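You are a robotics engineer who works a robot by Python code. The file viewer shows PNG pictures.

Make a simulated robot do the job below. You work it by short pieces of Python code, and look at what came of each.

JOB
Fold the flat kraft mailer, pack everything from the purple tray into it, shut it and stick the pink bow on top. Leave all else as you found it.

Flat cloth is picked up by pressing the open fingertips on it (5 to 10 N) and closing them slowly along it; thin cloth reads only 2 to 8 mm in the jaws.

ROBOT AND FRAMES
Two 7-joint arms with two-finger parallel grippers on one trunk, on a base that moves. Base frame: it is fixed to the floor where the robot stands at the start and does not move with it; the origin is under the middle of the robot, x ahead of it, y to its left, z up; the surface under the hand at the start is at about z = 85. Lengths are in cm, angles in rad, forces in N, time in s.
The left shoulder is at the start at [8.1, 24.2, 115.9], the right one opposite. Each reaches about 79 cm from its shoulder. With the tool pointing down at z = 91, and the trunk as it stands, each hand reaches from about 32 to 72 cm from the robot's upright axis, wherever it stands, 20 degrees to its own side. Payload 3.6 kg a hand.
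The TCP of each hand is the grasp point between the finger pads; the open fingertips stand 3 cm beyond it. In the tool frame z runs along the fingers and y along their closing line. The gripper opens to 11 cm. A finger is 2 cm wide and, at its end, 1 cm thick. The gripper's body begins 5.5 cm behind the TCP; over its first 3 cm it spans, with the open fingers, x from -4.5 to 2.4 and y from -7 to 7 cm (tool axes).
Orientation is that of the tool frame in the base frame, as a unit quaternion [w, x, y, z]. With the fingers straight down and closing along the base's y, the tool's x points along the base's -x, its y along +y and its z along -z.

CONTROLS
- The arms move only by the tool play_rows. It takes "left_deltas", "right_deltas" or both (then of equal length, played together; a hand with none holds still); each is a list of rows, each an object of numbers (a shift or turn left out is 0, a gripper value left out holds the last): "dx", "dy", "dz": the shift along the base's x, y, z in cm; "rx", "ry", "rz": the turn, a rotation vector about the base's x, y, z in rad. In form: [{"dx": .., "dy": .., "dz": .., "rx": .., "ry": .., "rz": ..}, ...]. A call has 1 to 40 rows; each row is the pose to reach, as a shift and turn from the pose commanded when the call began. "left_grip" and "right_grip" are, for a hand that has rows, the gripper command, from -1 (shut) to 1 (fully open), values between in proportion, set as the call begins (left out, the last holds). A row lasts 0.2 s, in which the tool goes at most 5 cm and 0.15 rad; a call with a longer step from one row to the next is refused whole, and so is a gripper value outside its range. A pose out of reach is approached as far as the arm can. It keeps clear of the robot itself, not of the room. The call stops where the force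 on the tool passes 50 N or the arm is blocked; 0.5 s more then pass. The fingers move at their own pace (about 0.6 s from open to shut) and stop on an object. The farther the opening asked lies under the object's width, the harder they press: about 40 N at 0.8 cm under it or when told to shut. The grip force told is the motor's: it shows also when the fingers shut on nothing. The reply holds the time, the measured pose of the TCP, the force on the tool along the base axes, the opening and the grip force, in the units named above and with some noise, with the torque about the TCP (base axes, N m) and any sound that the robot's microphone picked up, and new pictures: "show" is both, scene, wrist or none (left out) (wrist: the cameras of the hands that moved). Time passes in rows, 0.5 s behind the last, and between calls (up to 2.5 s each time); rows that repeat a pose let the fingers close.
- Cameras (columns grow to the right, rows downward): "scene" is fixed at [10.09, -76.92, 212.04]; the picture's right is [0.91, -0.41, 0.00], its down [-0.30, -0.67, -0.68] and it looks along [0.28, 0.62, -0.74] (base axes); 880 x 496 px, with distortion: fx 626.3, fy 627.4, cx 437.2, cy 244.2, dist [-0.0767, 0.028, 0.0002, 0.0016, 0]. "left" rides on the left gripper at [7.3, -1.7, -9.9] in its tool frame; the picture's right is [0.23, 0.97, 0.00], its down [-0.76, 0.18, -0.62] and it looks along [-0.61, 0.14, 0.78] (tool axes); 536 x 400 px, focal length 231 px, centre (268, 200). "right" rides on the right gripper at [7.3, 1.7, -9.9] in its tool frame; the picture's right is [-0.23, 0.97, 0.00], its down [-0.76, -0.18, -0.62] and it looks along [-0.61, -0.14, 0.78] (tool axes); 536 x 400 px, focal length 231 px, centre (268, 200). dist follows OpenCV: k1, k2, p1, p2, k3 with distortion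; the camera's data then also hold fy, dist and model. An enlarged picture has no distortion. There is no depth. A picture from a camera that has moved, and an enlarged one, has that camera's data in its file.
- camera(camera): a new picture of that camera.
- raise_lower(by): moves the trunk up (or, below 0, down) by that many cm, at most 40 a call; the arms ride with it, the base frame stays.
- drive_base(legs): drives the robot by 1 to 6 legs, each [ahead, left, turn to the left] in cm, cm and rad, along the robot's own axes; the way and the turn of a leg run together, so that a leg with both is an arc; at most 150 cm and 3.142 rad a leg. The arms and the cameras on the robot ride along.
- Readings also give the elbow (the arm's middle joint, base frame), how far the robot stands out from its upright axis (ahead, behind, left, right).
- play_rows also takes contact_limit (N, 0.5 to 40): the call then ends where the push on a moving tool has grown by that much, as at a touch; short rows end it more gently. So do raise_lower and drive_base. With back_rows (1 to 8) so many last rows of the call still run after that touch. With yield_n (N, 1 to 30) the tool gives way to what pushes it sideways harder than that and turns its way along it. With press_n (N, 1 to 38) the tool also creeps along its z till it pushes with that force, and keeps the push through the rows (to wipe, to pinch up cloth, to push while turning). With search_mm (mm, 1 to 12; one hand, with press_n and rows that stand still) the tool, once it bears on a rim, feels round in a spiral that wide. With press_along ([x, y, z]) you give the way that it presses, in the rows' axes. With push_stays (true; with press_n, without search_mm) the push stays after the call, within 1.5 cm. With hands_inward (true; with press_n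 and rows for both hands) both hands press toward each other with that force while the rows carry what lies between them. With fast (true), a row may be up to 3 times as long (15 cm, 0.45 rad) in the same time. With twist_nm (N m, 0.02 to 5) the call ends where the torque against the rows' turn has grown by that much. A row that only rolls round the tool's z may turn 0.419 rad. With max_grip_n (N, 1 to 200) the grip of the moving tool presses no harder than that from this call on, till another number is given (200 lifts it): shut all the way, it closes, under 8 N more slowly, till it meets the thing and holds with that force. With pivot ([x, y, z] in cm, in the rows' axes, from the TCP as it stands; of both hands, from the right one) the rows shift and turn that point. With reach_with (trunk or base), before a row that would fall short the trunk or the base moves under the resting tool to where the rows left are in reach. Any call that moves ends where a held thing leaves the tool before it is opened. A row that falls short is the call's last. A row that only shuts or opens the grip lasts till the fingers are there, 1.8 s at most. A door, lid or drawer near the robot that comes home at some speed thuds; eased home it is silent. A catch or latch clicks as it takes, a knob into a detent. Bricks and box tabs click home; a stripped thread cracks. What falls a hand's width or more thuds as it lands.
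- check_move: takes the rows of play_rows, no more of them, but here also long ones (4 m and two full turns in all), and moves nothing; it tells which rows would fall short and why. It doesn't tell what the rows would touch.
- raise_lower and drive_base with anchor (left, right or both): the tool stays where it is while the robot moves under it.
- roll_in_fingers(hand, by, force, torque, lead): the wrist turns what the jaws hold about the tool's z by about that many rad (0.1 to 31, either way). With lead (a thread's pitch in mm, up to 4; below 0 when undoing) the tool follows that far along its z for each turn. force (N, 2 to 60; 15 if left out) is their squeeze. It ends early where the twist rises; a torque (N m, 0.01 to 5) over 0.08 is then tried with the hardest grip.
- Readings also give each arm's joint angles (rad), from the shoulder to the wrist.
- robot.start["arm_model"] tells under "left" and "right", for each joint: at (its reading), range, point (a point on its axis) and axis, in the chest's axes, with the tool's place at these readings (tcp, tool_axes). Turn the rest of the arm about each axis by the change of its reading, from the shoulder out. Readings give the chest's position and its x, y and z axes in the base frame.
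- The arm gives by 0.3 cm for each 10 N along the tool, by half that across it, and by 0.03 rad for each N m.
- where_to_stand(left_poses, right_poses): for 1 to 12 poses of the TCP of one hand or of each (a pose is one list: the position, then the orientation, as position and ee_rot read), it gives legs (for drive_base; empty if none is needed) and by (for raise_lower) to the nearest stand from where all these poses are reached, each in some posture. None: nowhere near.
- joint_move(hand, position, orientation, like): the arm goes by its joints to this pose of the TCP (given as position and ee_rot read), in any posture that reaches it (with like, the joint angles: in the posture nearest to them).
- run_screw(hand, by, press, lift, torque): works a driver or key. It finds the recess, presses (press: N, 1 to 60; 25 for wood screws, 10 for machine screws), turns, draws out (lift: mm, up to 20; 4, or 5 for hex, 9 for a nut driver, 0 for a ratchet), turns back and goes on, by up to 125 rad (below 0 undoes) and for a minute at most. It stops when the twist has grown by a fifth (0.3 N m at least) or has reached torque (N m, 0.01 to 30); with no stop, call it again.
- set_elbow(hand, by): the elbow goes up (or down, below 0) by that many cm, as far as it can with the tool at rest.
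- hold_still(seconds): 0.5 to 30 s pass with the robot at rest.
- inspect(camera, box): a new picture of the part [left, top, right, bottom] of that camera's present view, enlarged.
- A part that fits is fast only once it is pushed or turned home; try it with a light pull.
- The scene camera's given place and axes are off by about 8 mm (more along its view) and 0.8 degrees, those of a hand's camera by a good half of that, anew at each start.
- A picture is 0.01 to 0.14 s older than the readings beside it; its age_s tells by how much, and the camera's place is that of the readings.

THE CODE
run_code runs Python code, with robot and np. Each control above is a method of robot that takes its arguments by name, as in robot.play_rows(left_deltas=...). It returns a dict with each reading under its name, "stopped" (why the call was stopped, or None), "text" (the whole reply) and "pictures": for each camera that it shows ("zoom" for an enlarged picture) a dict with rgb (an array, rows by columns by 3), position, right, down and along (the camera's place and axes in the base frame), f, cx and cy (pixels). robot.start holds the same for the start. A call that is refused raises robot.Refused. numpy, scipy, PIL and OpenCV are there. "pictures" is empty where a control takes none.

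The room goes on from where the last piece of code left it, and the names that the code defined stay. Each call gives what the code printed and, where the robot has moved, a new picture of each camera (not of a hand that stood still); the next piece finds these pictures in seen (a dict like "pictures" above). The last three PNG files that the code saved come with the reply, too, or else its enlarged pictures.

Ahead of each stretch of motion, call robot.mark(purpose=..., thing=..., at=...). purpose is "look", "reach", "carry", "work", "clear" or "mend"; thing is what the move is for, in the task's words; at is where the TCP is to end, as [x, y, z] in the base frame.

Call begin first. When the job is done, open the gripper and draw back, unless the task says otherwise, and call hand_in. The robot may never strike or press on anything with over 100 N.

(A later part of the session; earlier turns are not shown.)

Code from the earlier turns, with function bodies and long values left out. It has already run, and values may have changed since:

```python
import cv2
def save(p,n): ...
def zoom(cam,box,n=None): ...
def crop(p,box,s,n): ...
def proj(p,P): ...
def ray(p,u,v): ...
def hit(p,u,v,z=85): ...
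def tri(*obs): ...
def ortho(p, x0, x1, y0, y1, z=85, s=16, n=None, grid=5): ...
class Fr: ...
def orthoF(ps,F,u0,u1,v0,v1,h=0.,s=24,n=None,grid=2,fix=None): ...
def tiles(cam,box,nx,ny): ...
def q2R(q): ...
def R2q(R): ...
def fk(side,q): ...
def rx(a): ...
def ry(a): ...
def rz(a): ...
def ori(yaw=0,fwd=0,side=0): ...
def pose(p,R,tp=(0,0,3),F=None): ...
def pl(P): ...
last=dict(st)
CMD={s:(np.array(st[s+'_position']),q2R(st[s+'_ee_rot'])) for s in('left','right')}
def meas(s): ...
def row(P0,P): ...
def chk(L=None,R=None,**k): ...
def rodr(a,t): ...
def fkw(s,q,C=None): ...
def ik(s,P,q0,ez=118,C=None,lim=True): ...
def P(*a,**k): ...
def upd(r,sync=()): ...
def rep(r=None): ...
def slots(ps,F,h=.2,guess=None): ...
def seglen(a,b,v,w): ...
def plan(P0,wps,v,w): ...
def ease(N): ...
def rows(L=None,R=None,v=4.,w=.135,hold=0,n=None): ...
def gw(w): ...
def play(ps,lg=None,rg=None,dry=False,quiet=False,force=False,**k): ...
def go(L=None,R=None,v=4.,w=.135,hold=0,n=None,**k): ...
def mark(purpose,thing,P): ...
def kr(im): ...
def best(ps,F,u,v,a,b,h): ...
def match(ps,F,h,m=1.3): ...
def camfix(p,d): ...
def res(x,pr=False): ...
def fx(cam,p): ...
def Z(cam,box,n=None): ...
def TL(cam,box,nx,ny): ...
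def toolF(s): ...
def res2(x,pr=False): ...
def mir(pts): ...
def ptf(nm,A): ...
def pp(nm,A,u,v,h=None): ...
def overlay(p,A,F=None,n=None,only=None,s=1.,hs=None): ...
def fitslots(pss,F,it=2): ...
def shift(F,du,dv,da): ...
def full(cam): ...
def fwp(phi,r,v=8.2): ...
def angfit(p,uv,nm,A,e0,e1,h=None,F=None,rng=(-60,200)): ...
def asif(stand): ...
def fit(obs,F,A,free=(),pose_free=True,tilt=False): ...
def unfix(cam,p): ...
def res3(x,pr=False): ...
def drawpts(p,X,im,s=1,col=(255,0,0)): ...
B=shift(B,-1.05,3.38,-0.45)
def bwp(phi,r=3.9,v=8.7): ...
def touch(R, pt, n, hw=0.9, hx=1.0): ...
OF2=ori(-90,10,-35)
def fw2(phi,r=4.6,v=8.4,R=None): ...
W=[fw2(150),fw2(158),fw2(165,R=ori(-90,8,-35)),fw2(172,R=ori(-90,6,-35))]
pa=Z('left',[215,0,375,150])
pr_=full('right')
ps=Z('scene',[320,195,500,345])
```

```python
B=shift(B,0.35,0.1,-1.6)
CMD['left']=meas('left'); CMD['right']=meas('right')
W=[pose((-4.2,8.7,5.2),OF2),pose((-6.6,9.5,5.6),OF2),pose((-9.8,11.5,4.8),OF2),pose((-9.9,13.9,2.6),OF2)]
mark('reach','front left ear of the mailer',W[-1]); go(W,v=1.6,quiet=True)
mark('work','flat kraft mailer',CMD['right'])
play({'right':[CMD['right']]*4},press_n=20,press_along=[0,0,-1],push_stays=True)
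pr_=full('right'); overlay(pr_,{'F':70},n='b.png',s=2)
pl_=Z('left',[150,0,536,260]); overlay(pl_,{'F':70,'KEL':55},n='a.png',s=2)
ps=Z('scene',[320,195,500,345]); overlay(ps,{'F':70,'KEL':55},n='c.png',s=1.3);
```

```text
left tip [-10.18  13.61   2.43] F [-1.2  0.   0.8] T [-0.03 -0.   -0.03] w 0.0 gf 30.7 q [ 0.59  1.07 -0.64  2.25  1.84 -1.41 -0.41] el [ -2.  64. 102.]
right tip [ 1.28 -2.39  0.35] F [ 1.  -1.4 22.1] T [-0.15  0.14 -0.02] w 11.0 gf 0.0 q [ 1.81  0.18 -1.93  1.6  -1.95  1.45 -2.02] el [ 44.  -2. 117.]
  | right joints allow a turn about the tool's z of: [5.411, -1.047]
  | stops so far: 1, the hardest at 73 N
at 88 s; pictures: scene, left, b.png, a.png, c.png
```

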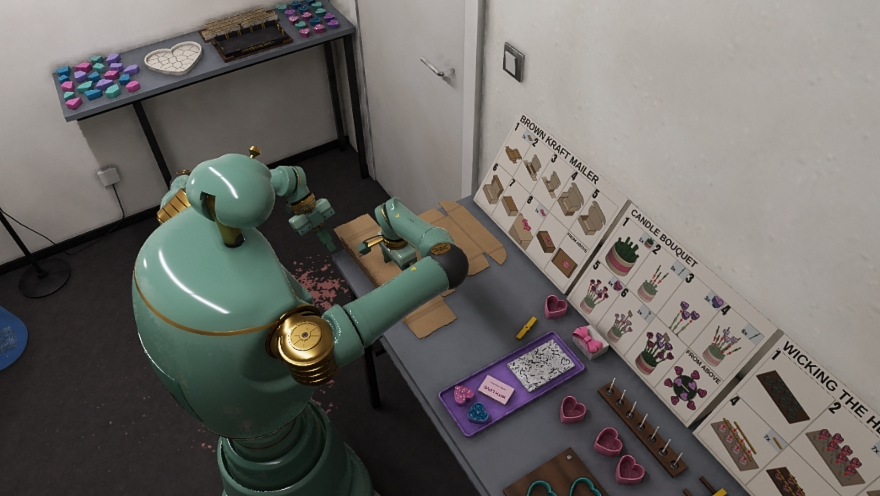

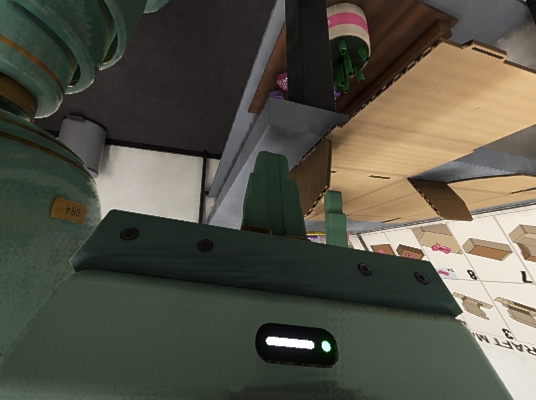

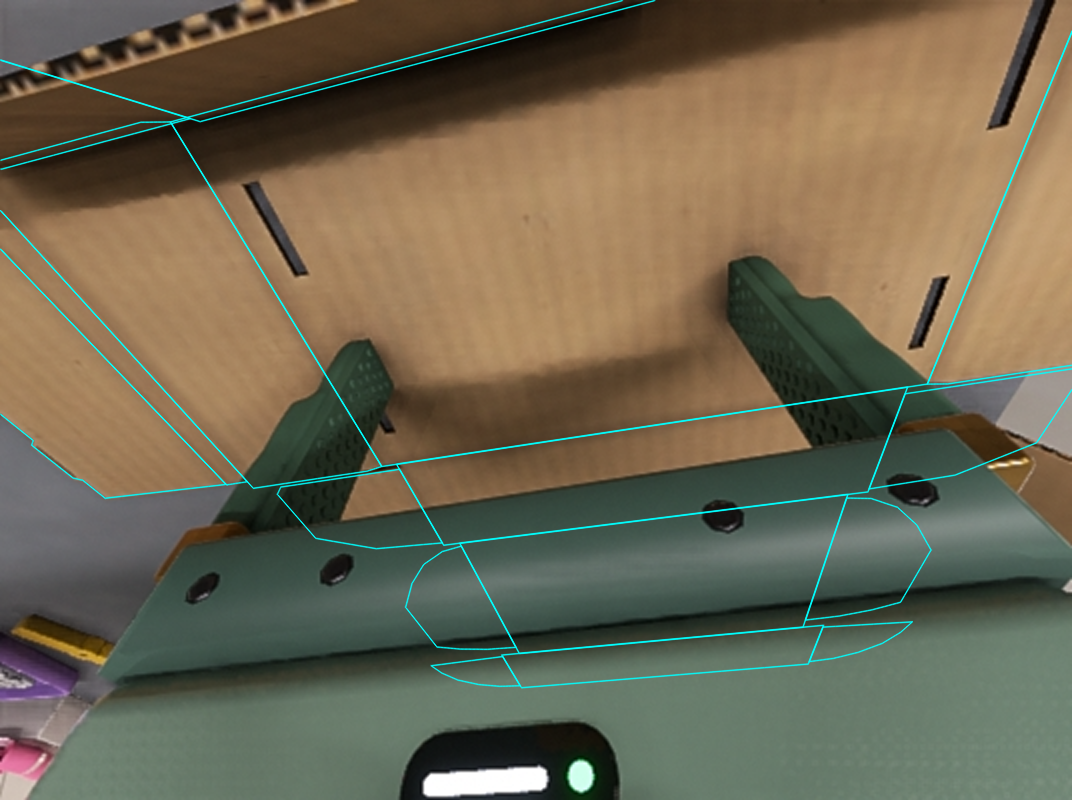

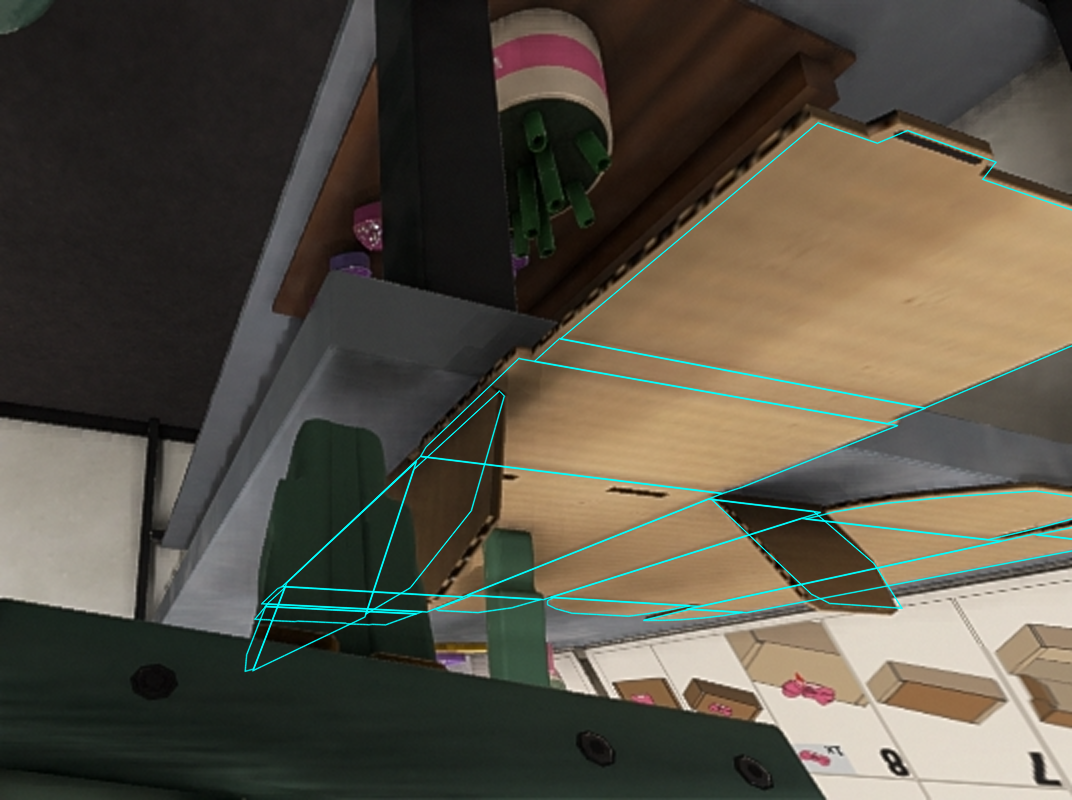

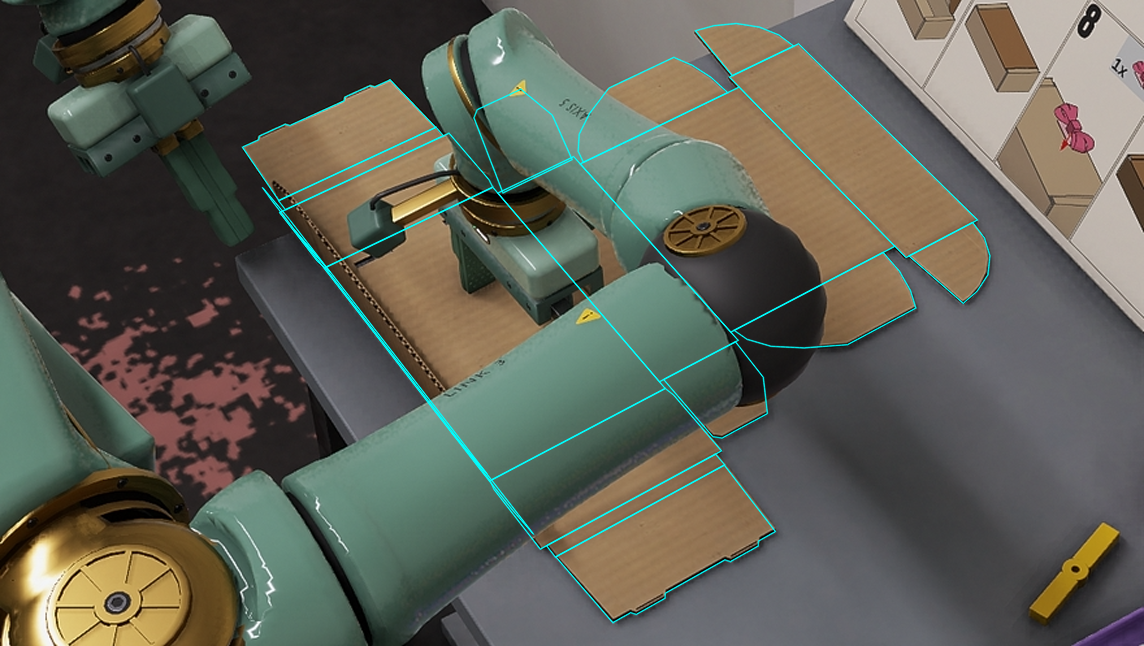

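```python
B=fitslots([[pr_],[pl_]],B)
def topedge(p,A,nm='F',rng=(50,110)):
    # darkest line = corrugated top edge
    g=cv2.cvtColor(p['rgb'],cv2.COLOR_RGB2GRAY).astype(np.float32); out=[]
    for a in np.arange(*rng,.5):
        A2=dict(A);A2[nm]=a; X=B.w([pp(nm,A2,-11.85 if nm=='F' else 12,v,.15) for v in np.linspace(-9,9,120)]); uv=proj(p,X).astype(np.float32)
        ok=(uv>2).all(1)&(uv[:,0]<g.shape[1]-2)&(uv[:,1]<g.shape[0]-2)
        if ok.sum()<20: continue
        s=cv2.remap(g,uv[ok,0][None]-.5,uv[ok,1][None]-.5,cv2.INTER_LINEAR)[0]; out.append((np.abs(np.diff(s)).mean(),a))
    return max(out)[1]
for t in(0,5,15):
    if t: upd(robot.hold_still(seconds=t))
    ps=Z('scene',[340,240,440,320]); print(last['time_s'],topedge(ps,{}),topedge(full('right'),{}))
```

```text
slots 2 res 0.02 [41.03 27.5  85.  ] 9.91
88.3 82.0 82.5
93.3 82.0 82.5
108.3 82.0 82.5
at 108 s; pictures: scene, 244_zoom.png, 247_zoom.png, 250_zoom.png
```

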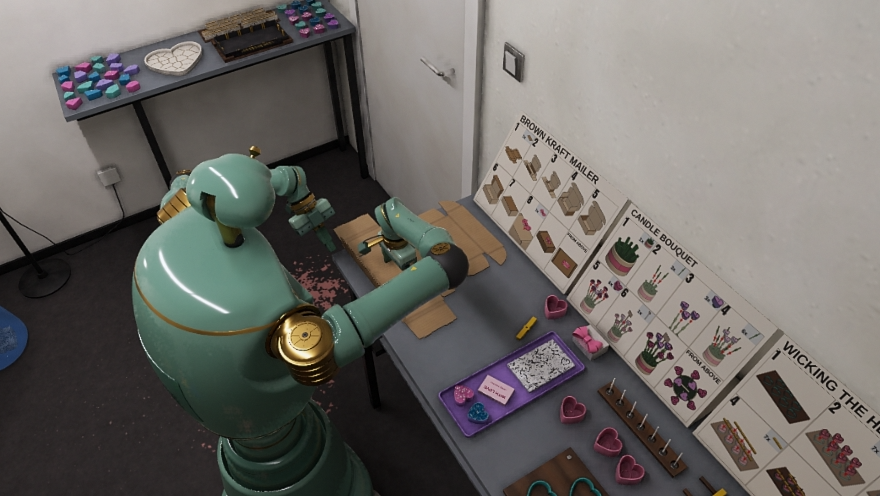

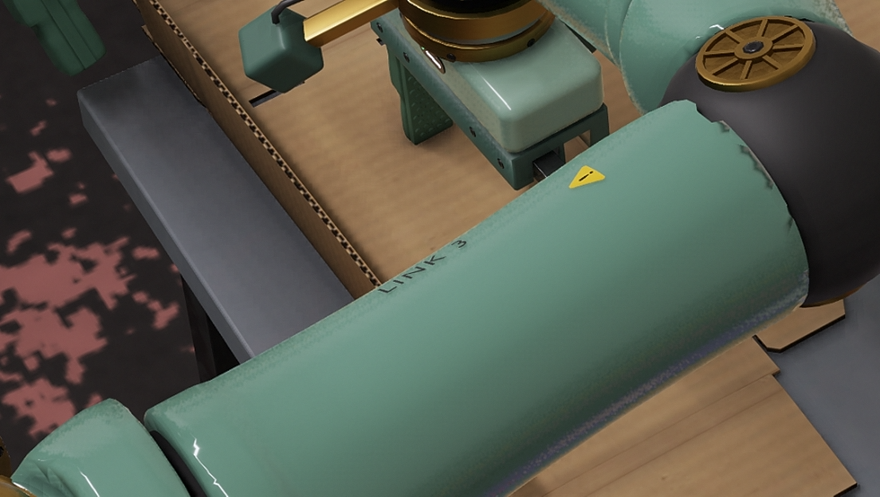

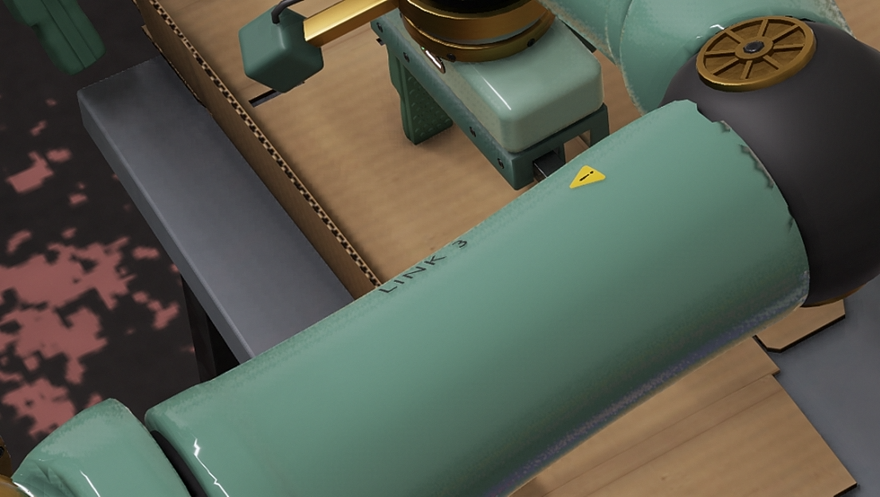

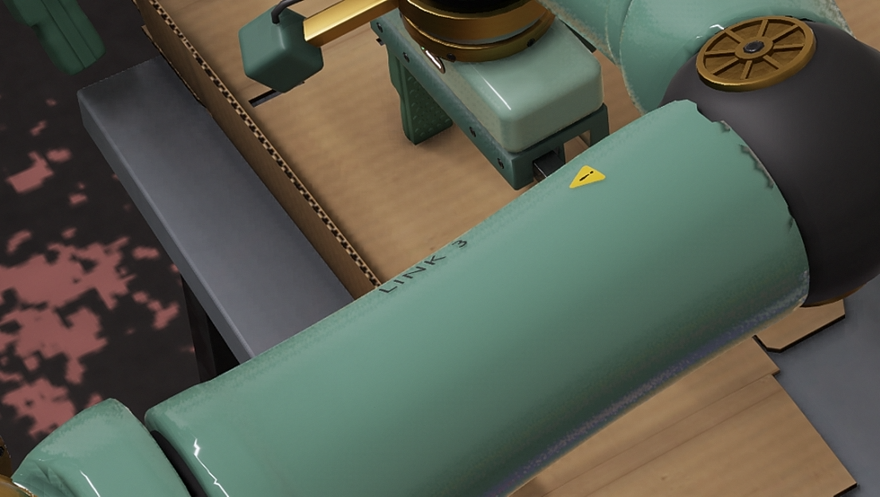

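```python
OE=ori(-90,8,-42)
def earp(nm,wall,phi,e,R,s=2.2,r=4.4,give=9):
    sg=1 if nm[-1]=='L' else -1; su=-1 if wall=='F' else 1
    A_={wall:phi+give*np.cos(np.radians(e))*min(1,abs(e)/45),nm:e}
    X=pp(nm,A_,su*(6.19+s),sg*(9.56+r),0); n=-ptf(nm,A_)[0][:,2]
    return pose(touch(R,X,n),R)
CMD['left']=meas('left')
W=[earp('FEL','F',82,e,OE) for e in(0,20,40,60,80,100,115,130,145)]
print(np.round([B.l(p[0]+3*p[1][:,2]) for p in W],1))
mark('work','front left ear of the mailer',W[-1]); go(W,v=1.0,hold=6,contact_limit=10)
pr_=Z('right',[336,0,536,160]); overlay(pr_,{'F':75,'FEL':143},n='b.png',s=1.5)
pl_=Z('left',[150,0,536,260]); overlay(pl_,{'F':75,'FEL':143,'KEL':55},n='a.png',s=2);
```

```text
[[-7.6 14.   2.2]
 [-6.  14.1  2.4]
 [-4.4 13.8  2.4]
 [-3.1 12.8  2.5]
 [-2.3 11.3  2.8]
 [-2.1  9.9  3.1]
 [-2.2  8.8  3.2]
 [-2.7  7.7  3.3]
 [-3.4  6.6  3.2]]
left tip [-3.32  6.85  3.09] F [ 0.9 -0.6  0.1] T [-0.    0.04  0.02] w 0.0 gf 31.3 q [ 0.79  0.76 -0.76  2.    1.87 -1.5  -0.37] el [ 6. 60. 98.]
right tip [ 1.31 -2.49  0.35] F [ 1.5 -1.6 19.5] T [-0.2   0.13 -0.05] w 11.0 gf 0.1 q [ 1.81  0.18 -1.93  1.6  -1.95  1.45 -2.02] el [ 44.  -2. 117.]
  | left joints allow a turn about the tool's z of: [2.793, -3.491]
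  | stops so far: 1, the hardest at 73 N
at 116 s; pictures: scene, left, b.png, a.png
```

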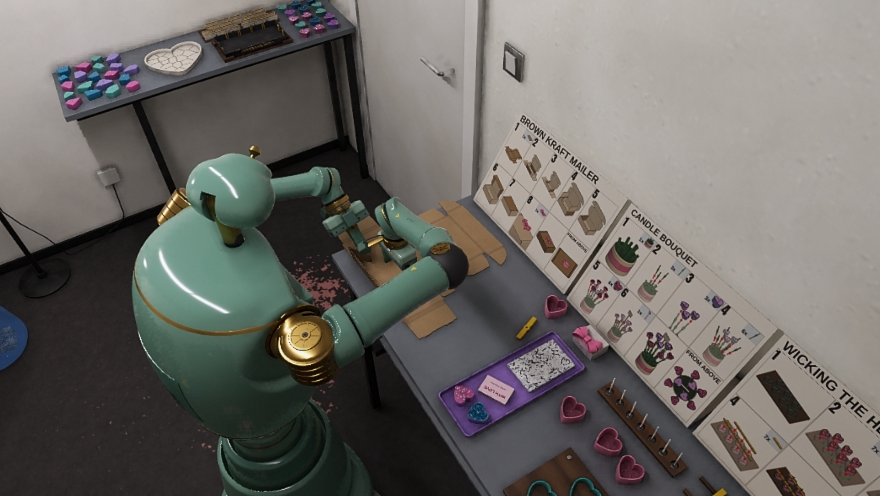

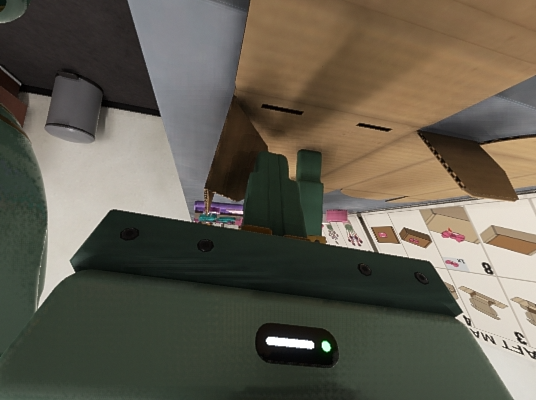

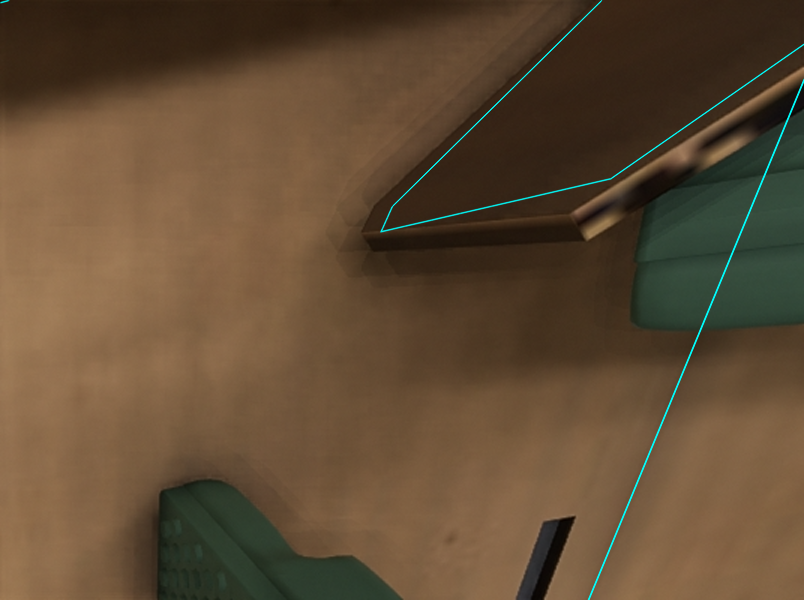

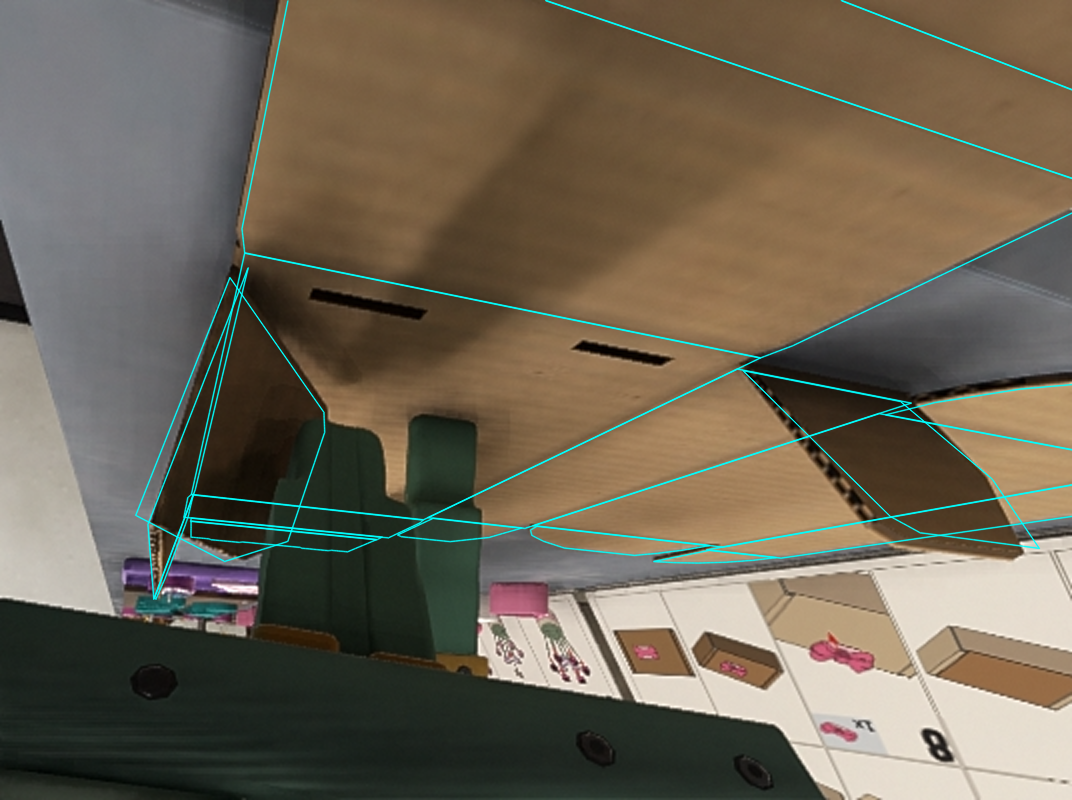

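```python
_,Am=fit([(pr_,(362/1.5,233/1.5),'FEL',(-6.9,15.3,.3)),(pr_,(572/1.5,213/1.5),'FEL',(-10.2,15.3,.3))],B,{'F':77,'FEL':143},['F','FEL'],pose_free=False)
W=[earp('FEL','F',82,e,OE) for e in(120,100,80)]+[pose((-1,14,5),OE)]
mark('clear','front left ear of the mailer',W[-1]); go(W,v=2)
pr_=Z('right',[336,0,536,160]); overlay(pr_,{'F':82,'FEL':90},n='b.png',s=1.5)
pl_=Z('left',[150,0,536,260]); overlay(pl_,{'F':82,'FEL':90,'KEL':57},n='a.png',s=2);
```

```text
res [ 0.01 -0.03  0.01  0.01] shift [0. 0. 0.] pose [41.03 27.5  85.  ] 9.91 {'F': 79.5, 'FEL': 144.2}
left tip [-0.9  14.11  4.74] F [ 0.7 -0.6  0.3] T [-0.01 -0.01 -0.02] w 0.0 gf 31.1 q [ 0.84  0.86 -0.69  1.86  2.09 -1.57 -0.54] el [  5.  62. 100.]
right tip [ 1.31 -2.49  0.35] F [ 0.4 -1.6 20.1] T [-0.12  0.16 -0.07] w 11.0 gf 0.1 q [ 1.81  0.18 -1.93  1.6  -1.95  1.45 -2.02] el [ 44.  -2. 117.]
  | left joints allow a turn about the tool's z of: [2.967, -3.84]
  | stops so far: 1, the hardest at 73 N
at 118 s; pictures: scene, left, b.png, a.png
```

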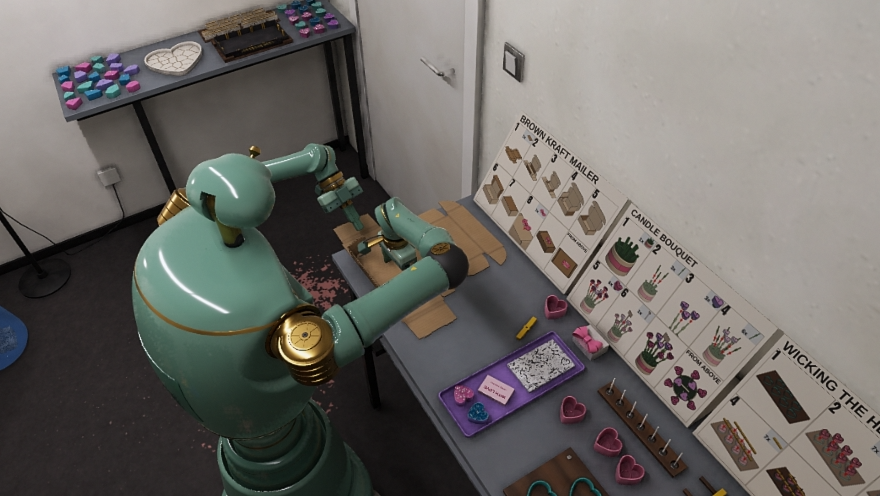

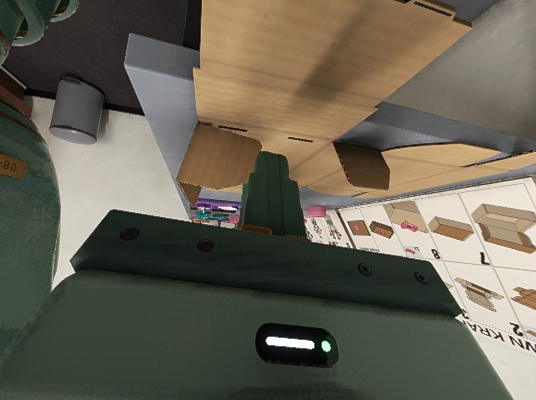

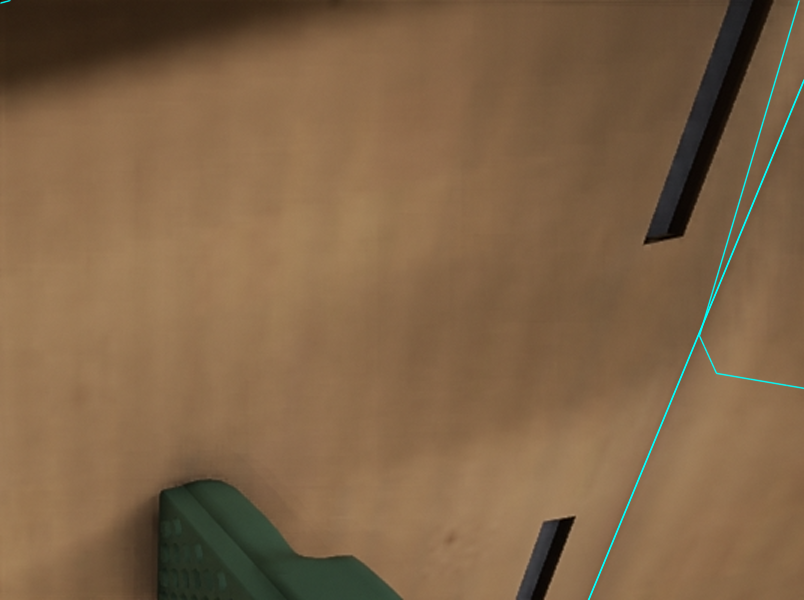

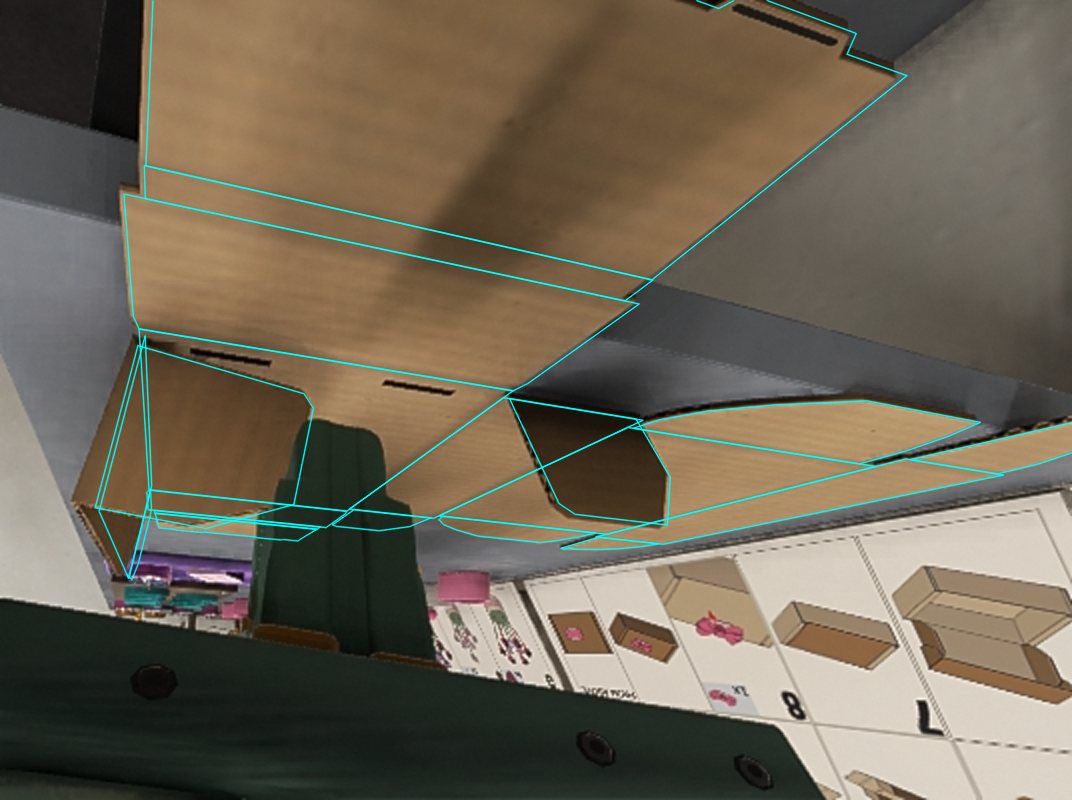

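```python
ps=Z('scene',[330,215,420,285]); print(topedge(Z('scene',[340,240,440,320]),{}),topedge(full('right'),{}))
overlay(ps,{'F':77,'FEL':78},n='a.png',s=1.3,only=['F','FEL','OL','base'])
pl_=Z('left',[160,100,300,230]); overlay(pl_,{'F':77,'FEL':78,'KEL':57},n='b.png',s=2,only=['F','FEL','OL','base'],hs=((0,(0,255,255)),));
```

```text
77.5 109.5
at 118 s; pictures: a.png, b.png
```

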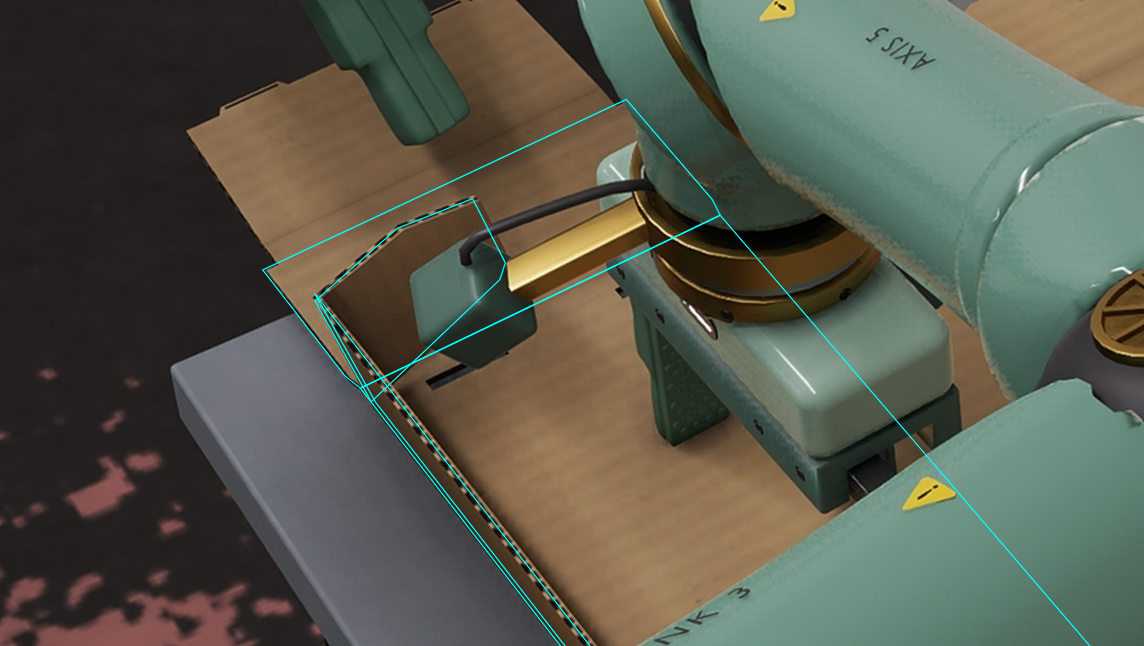

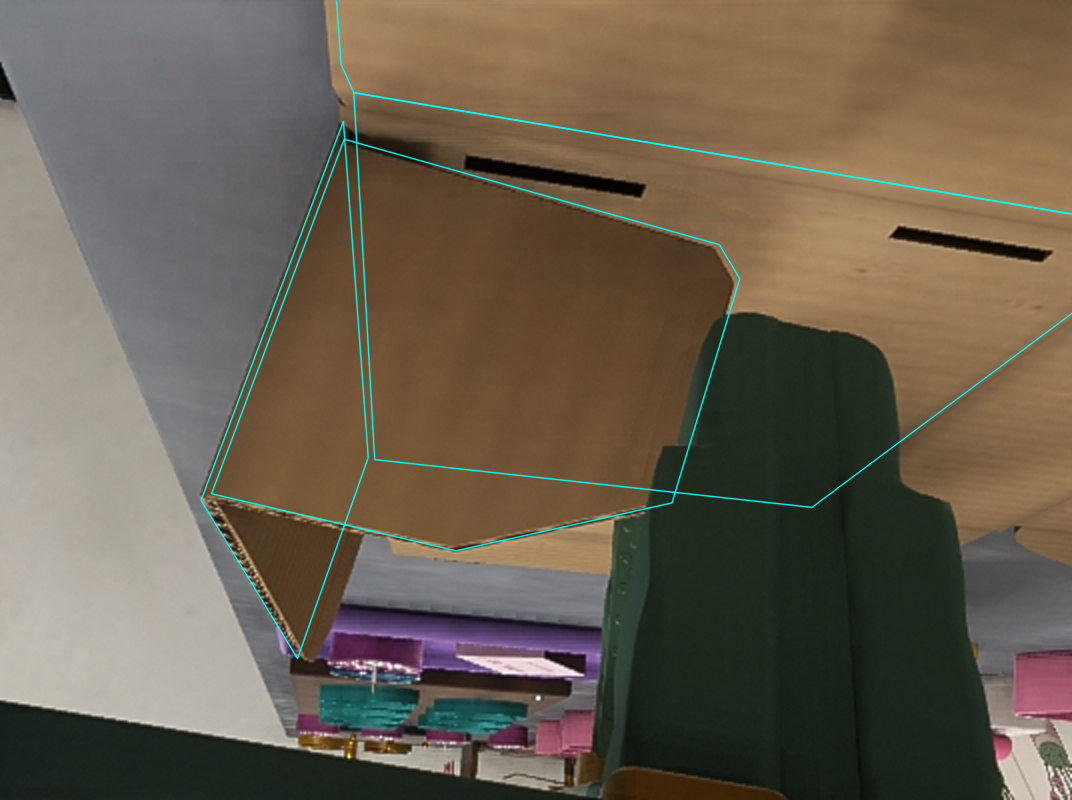

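```python
W=[pose((8.5,14.4,3.2),OE)]
mark('reach','back left ear of the mailer',W[-1]); go(W,v=3,quiet=True)
W=[earp('KEL','K',0,e,OE,s=2.4,r=4.5,give=0) for e in(60,80,100,120,135,148,160)]
print(np.round([B.l(p[0]+3*p[1][:,2]) for p in W],1))
mark('work','back left ear of the mailer',W[-1]); go(W,v=1.0,hold=6,contact_limit=10)
overlay(Z('left',[150,0,400,230]),{'F':77,'FEL':78,'KEL':157},n='a.png',s=1.6);
```

```text
[[ 8.6 12.8  3.5]
 [ 8.6 11.4  4.4]
 [ 8.6  9.6  4.7]
 [ 8.6  7.8  4.3]
 [ 8.6  6.6  3.6]
 [ 8.6  6.   2.9]
 [ 8.6  5.6  2.3]]
left tip [8.58 5.66 2.2 ] F [-0.7  0.1  0.7] T [ 0.04  0.01 -0.02] w 0.0 gf 30.6 q [ 1.03  0.47 -0.82  1.45  1.92 -1.57 -0.58] el [16. 55. 99.]
right tip [ 1.31 -2.49  0.35] F [ 1.9 -0.5 20.1] T [-0.14  0.13 -0.03] w 11.0 gf 0.0 q [ 1.81  0.18 -1.93  1.6  -1.95  1.45 -2.02] el [ 44.  -2. 117.]
  | left joints allow a turn about the tool's z of: [2.443, -4.189]
  | stops so far: 1, the hardest at 73 N
at 125 s; pictures: scene, left, a.png
```

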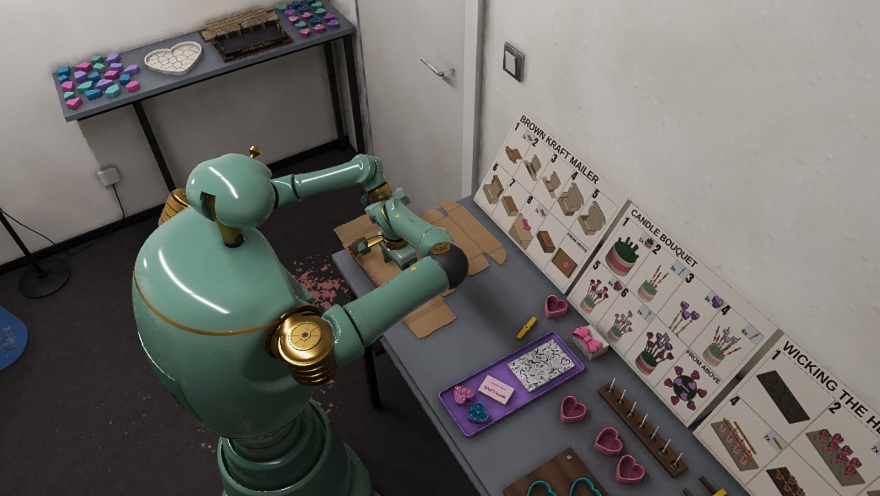

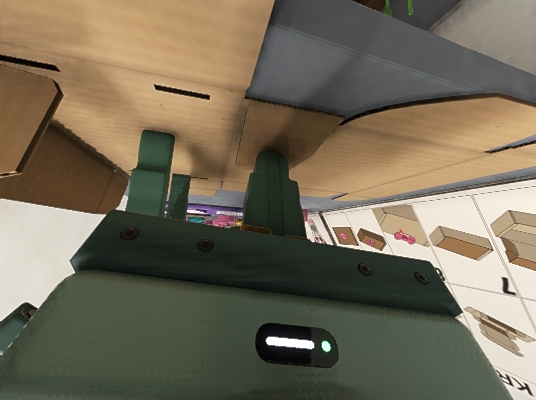

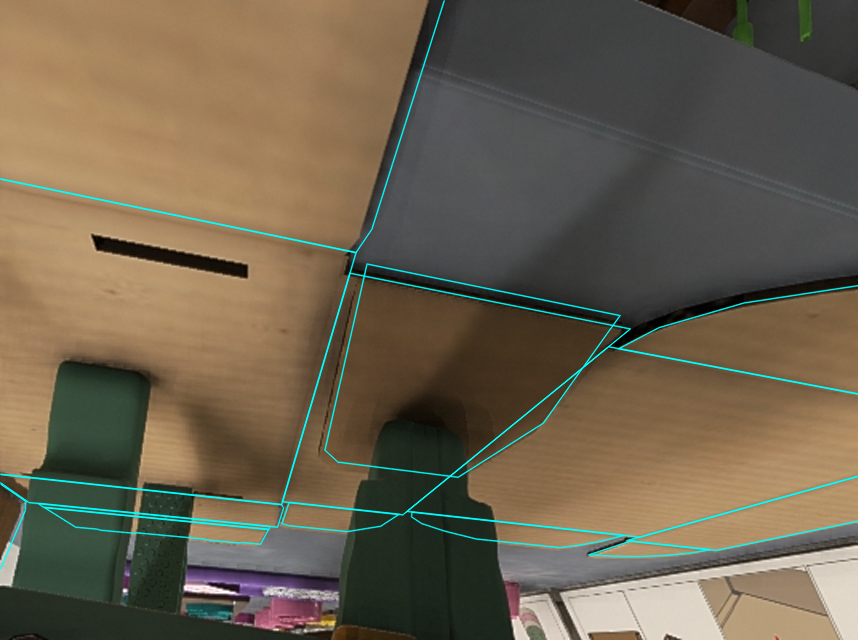

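```python
W=[earp('KEL','K',0,e,OE,s=2.4,r=4.6,give=0) for e in(130,100,78)]+[pose((9,13,8),ori(-65,3,-30)),pose((10.2,10.2,8.5),ori(0,-10,-4))]
pL=rows(W,v=3.0)['left']; N=len(pL)
CMD['right']=meas('right'); P0=CMD['right']
RP=pose((0.3,-7.6,1.35),ori(0,8,0))
pR=rows(R=[(P0[0]+[0,0,1.8],P0[1]),pose((0.3,-7.6,2.2),ori(0,8,0)),RP],v=2,n=N-6)['right']; pR=[P0]*(N-len(pR))+pR
mark('reach','back left ear of the mailer',W[-1]); play({'left':pL,'right':pR},quiet=True)
mark('work','flat kraft mailer',RP)
play({'right':[CMD['right']]*4},press_n=22,press_along=[0,0,-1],push_stays=True)
pl_=Z('left',[120,0,420,230]); overlay(pl_,{'F':77,'FEL':78,'KEL':87},n='a.png',s=2);
```

```text
left tip [10.22 10.18  8.52] F [-0.3  0.1 -0.4] T [ 0.03 -0.01  0.02] w 0.0 gf 30.9 q [ 1.69  0.24 -1.5   1.    2.37 -2.1   1.31] el [ 25.  51. 115.]
right tip [ 0.28 -7.86  0.42] F [ 0.5 -3.3 21.1] T [-0.08  0.12  0.04] w 11.0 gf 0.1 q [ 1.86  0.33 -2.    1.88 -2.12  1.41 -1.8 ] el [ 45.  -7. 118.]
  | right joints allow a turn about the tool's z of: [5.236, -1.396]
  | stops so far: 1, the hardest at 73 N
at 130 s; pictures: scene, right, left, a.png
```

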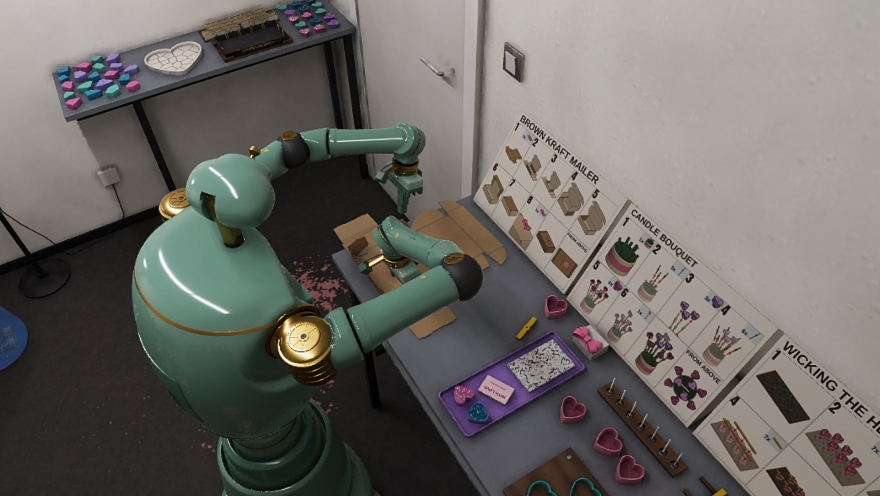

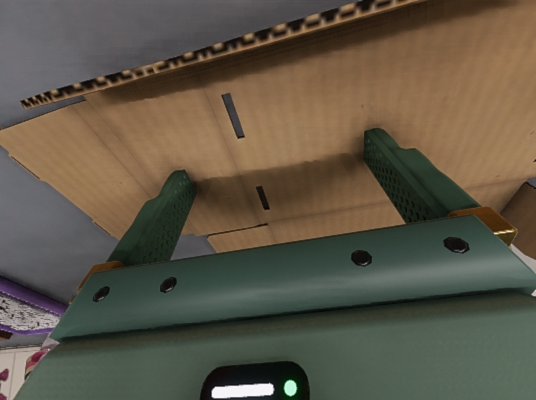

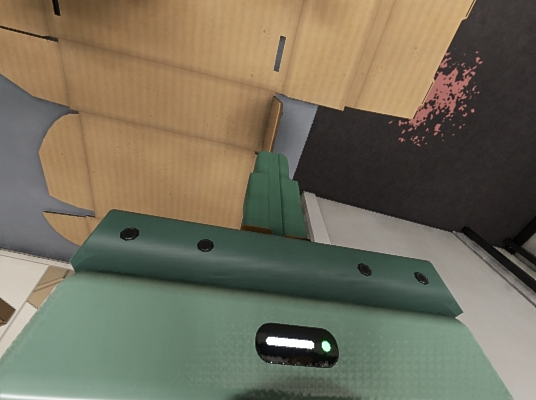

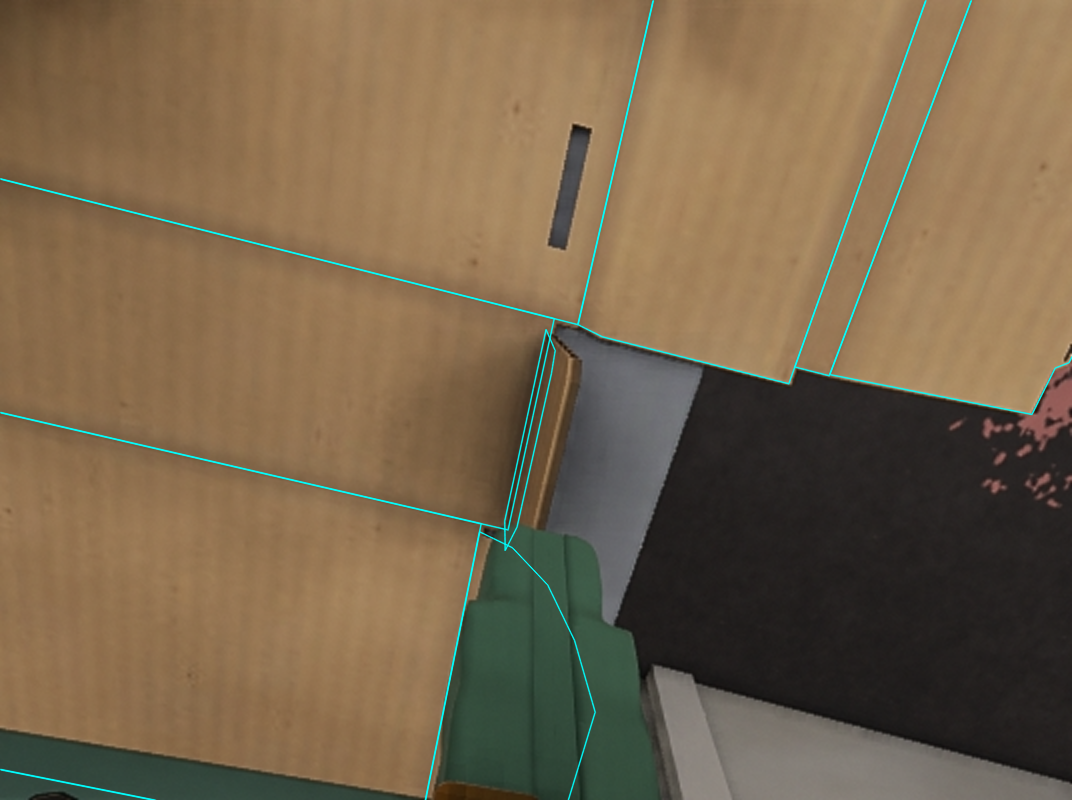

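```python
pt=(0,0,2.2)
def kp(phi,fwd): return pose(pp('KEL',{'K':phi,'KEL':90},9.8,14.16),ori(0,fwd,0),pt)
mark('reach','back left ear of the mailer',kp(0,-10))
go([pose((10.1,9.9,7.0),ori(0,-10,-1),pt),pose((9.8,9.75,4.75),ori(0,-10,0),pt),kp(0,-10)],v=1.3,lg=3,quiet=True)
play({'left':[CMD['left']]*2},lg=0,max_grip_n=13)
W=[kp(f,-10+35*f/88) for f in np.linspace(8,88,11)]
mark('work','back wall of the mailer',W[-1]); go(W,v=0.8,hold=2,contact_limit=18)
A={'F':77,'FEL':78,'KEL':90,'K':88}
overlay(Z('scene',[310,150,500,345]),A,n='a.png',s=1.3); overlay(full('right'),A,n='b.png',s=2);
```

```text
left tip [9.66 9.6  3.96] F [-0.7 -1.7  0.6] T [-0.03 -0.19  0.08] w 0.18 gf 40.1 q [ 1.62  0.21 -1.53  1.    2.25 -2.04  1.32] el [ 26.  49. 112.]
right tip [ 0.29 -7.86  0.42] F [-0.1 -3.6 21.5] T [-0.12  0.11  0.  ] w 11.0 gf 0.1 q [ 1.86  0.33 -2.    1.88 -2.12  1.41 -1.8 ] el [ 45.  -7. 118.]
  | left joints allow a turn about the tool's z of: [4.712, -2.094]
  | stops so far: 1, the hardest at 73 N
left tip [2.23 9.98 3.86] F [-1.6  3.9 13.6] T [ 0.02 -0.28  0.22] w 0.26 gf 14.5 q [ 1.5   0.65 -1.55  2.09  1.44 -1.73  1.84] el [ 17.  60. 110.]
right tip [ 0.12 -7.6   0.42] F [-1.   0.3 21. ] T [-0.06  0.16  0.75] w 11.0 gf 0.1 q [ 1.87  0.32 -2.    1.89 -2.13  1.4  -1.81] el [ 45.  -6. 118.]
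  | left joints allow a turn about the tool's z of: [4.887, -1.222]
  | stops so far: 1, the hardest at 73 N
at 139 s; pictures: scene, left, a.png, b.png
```

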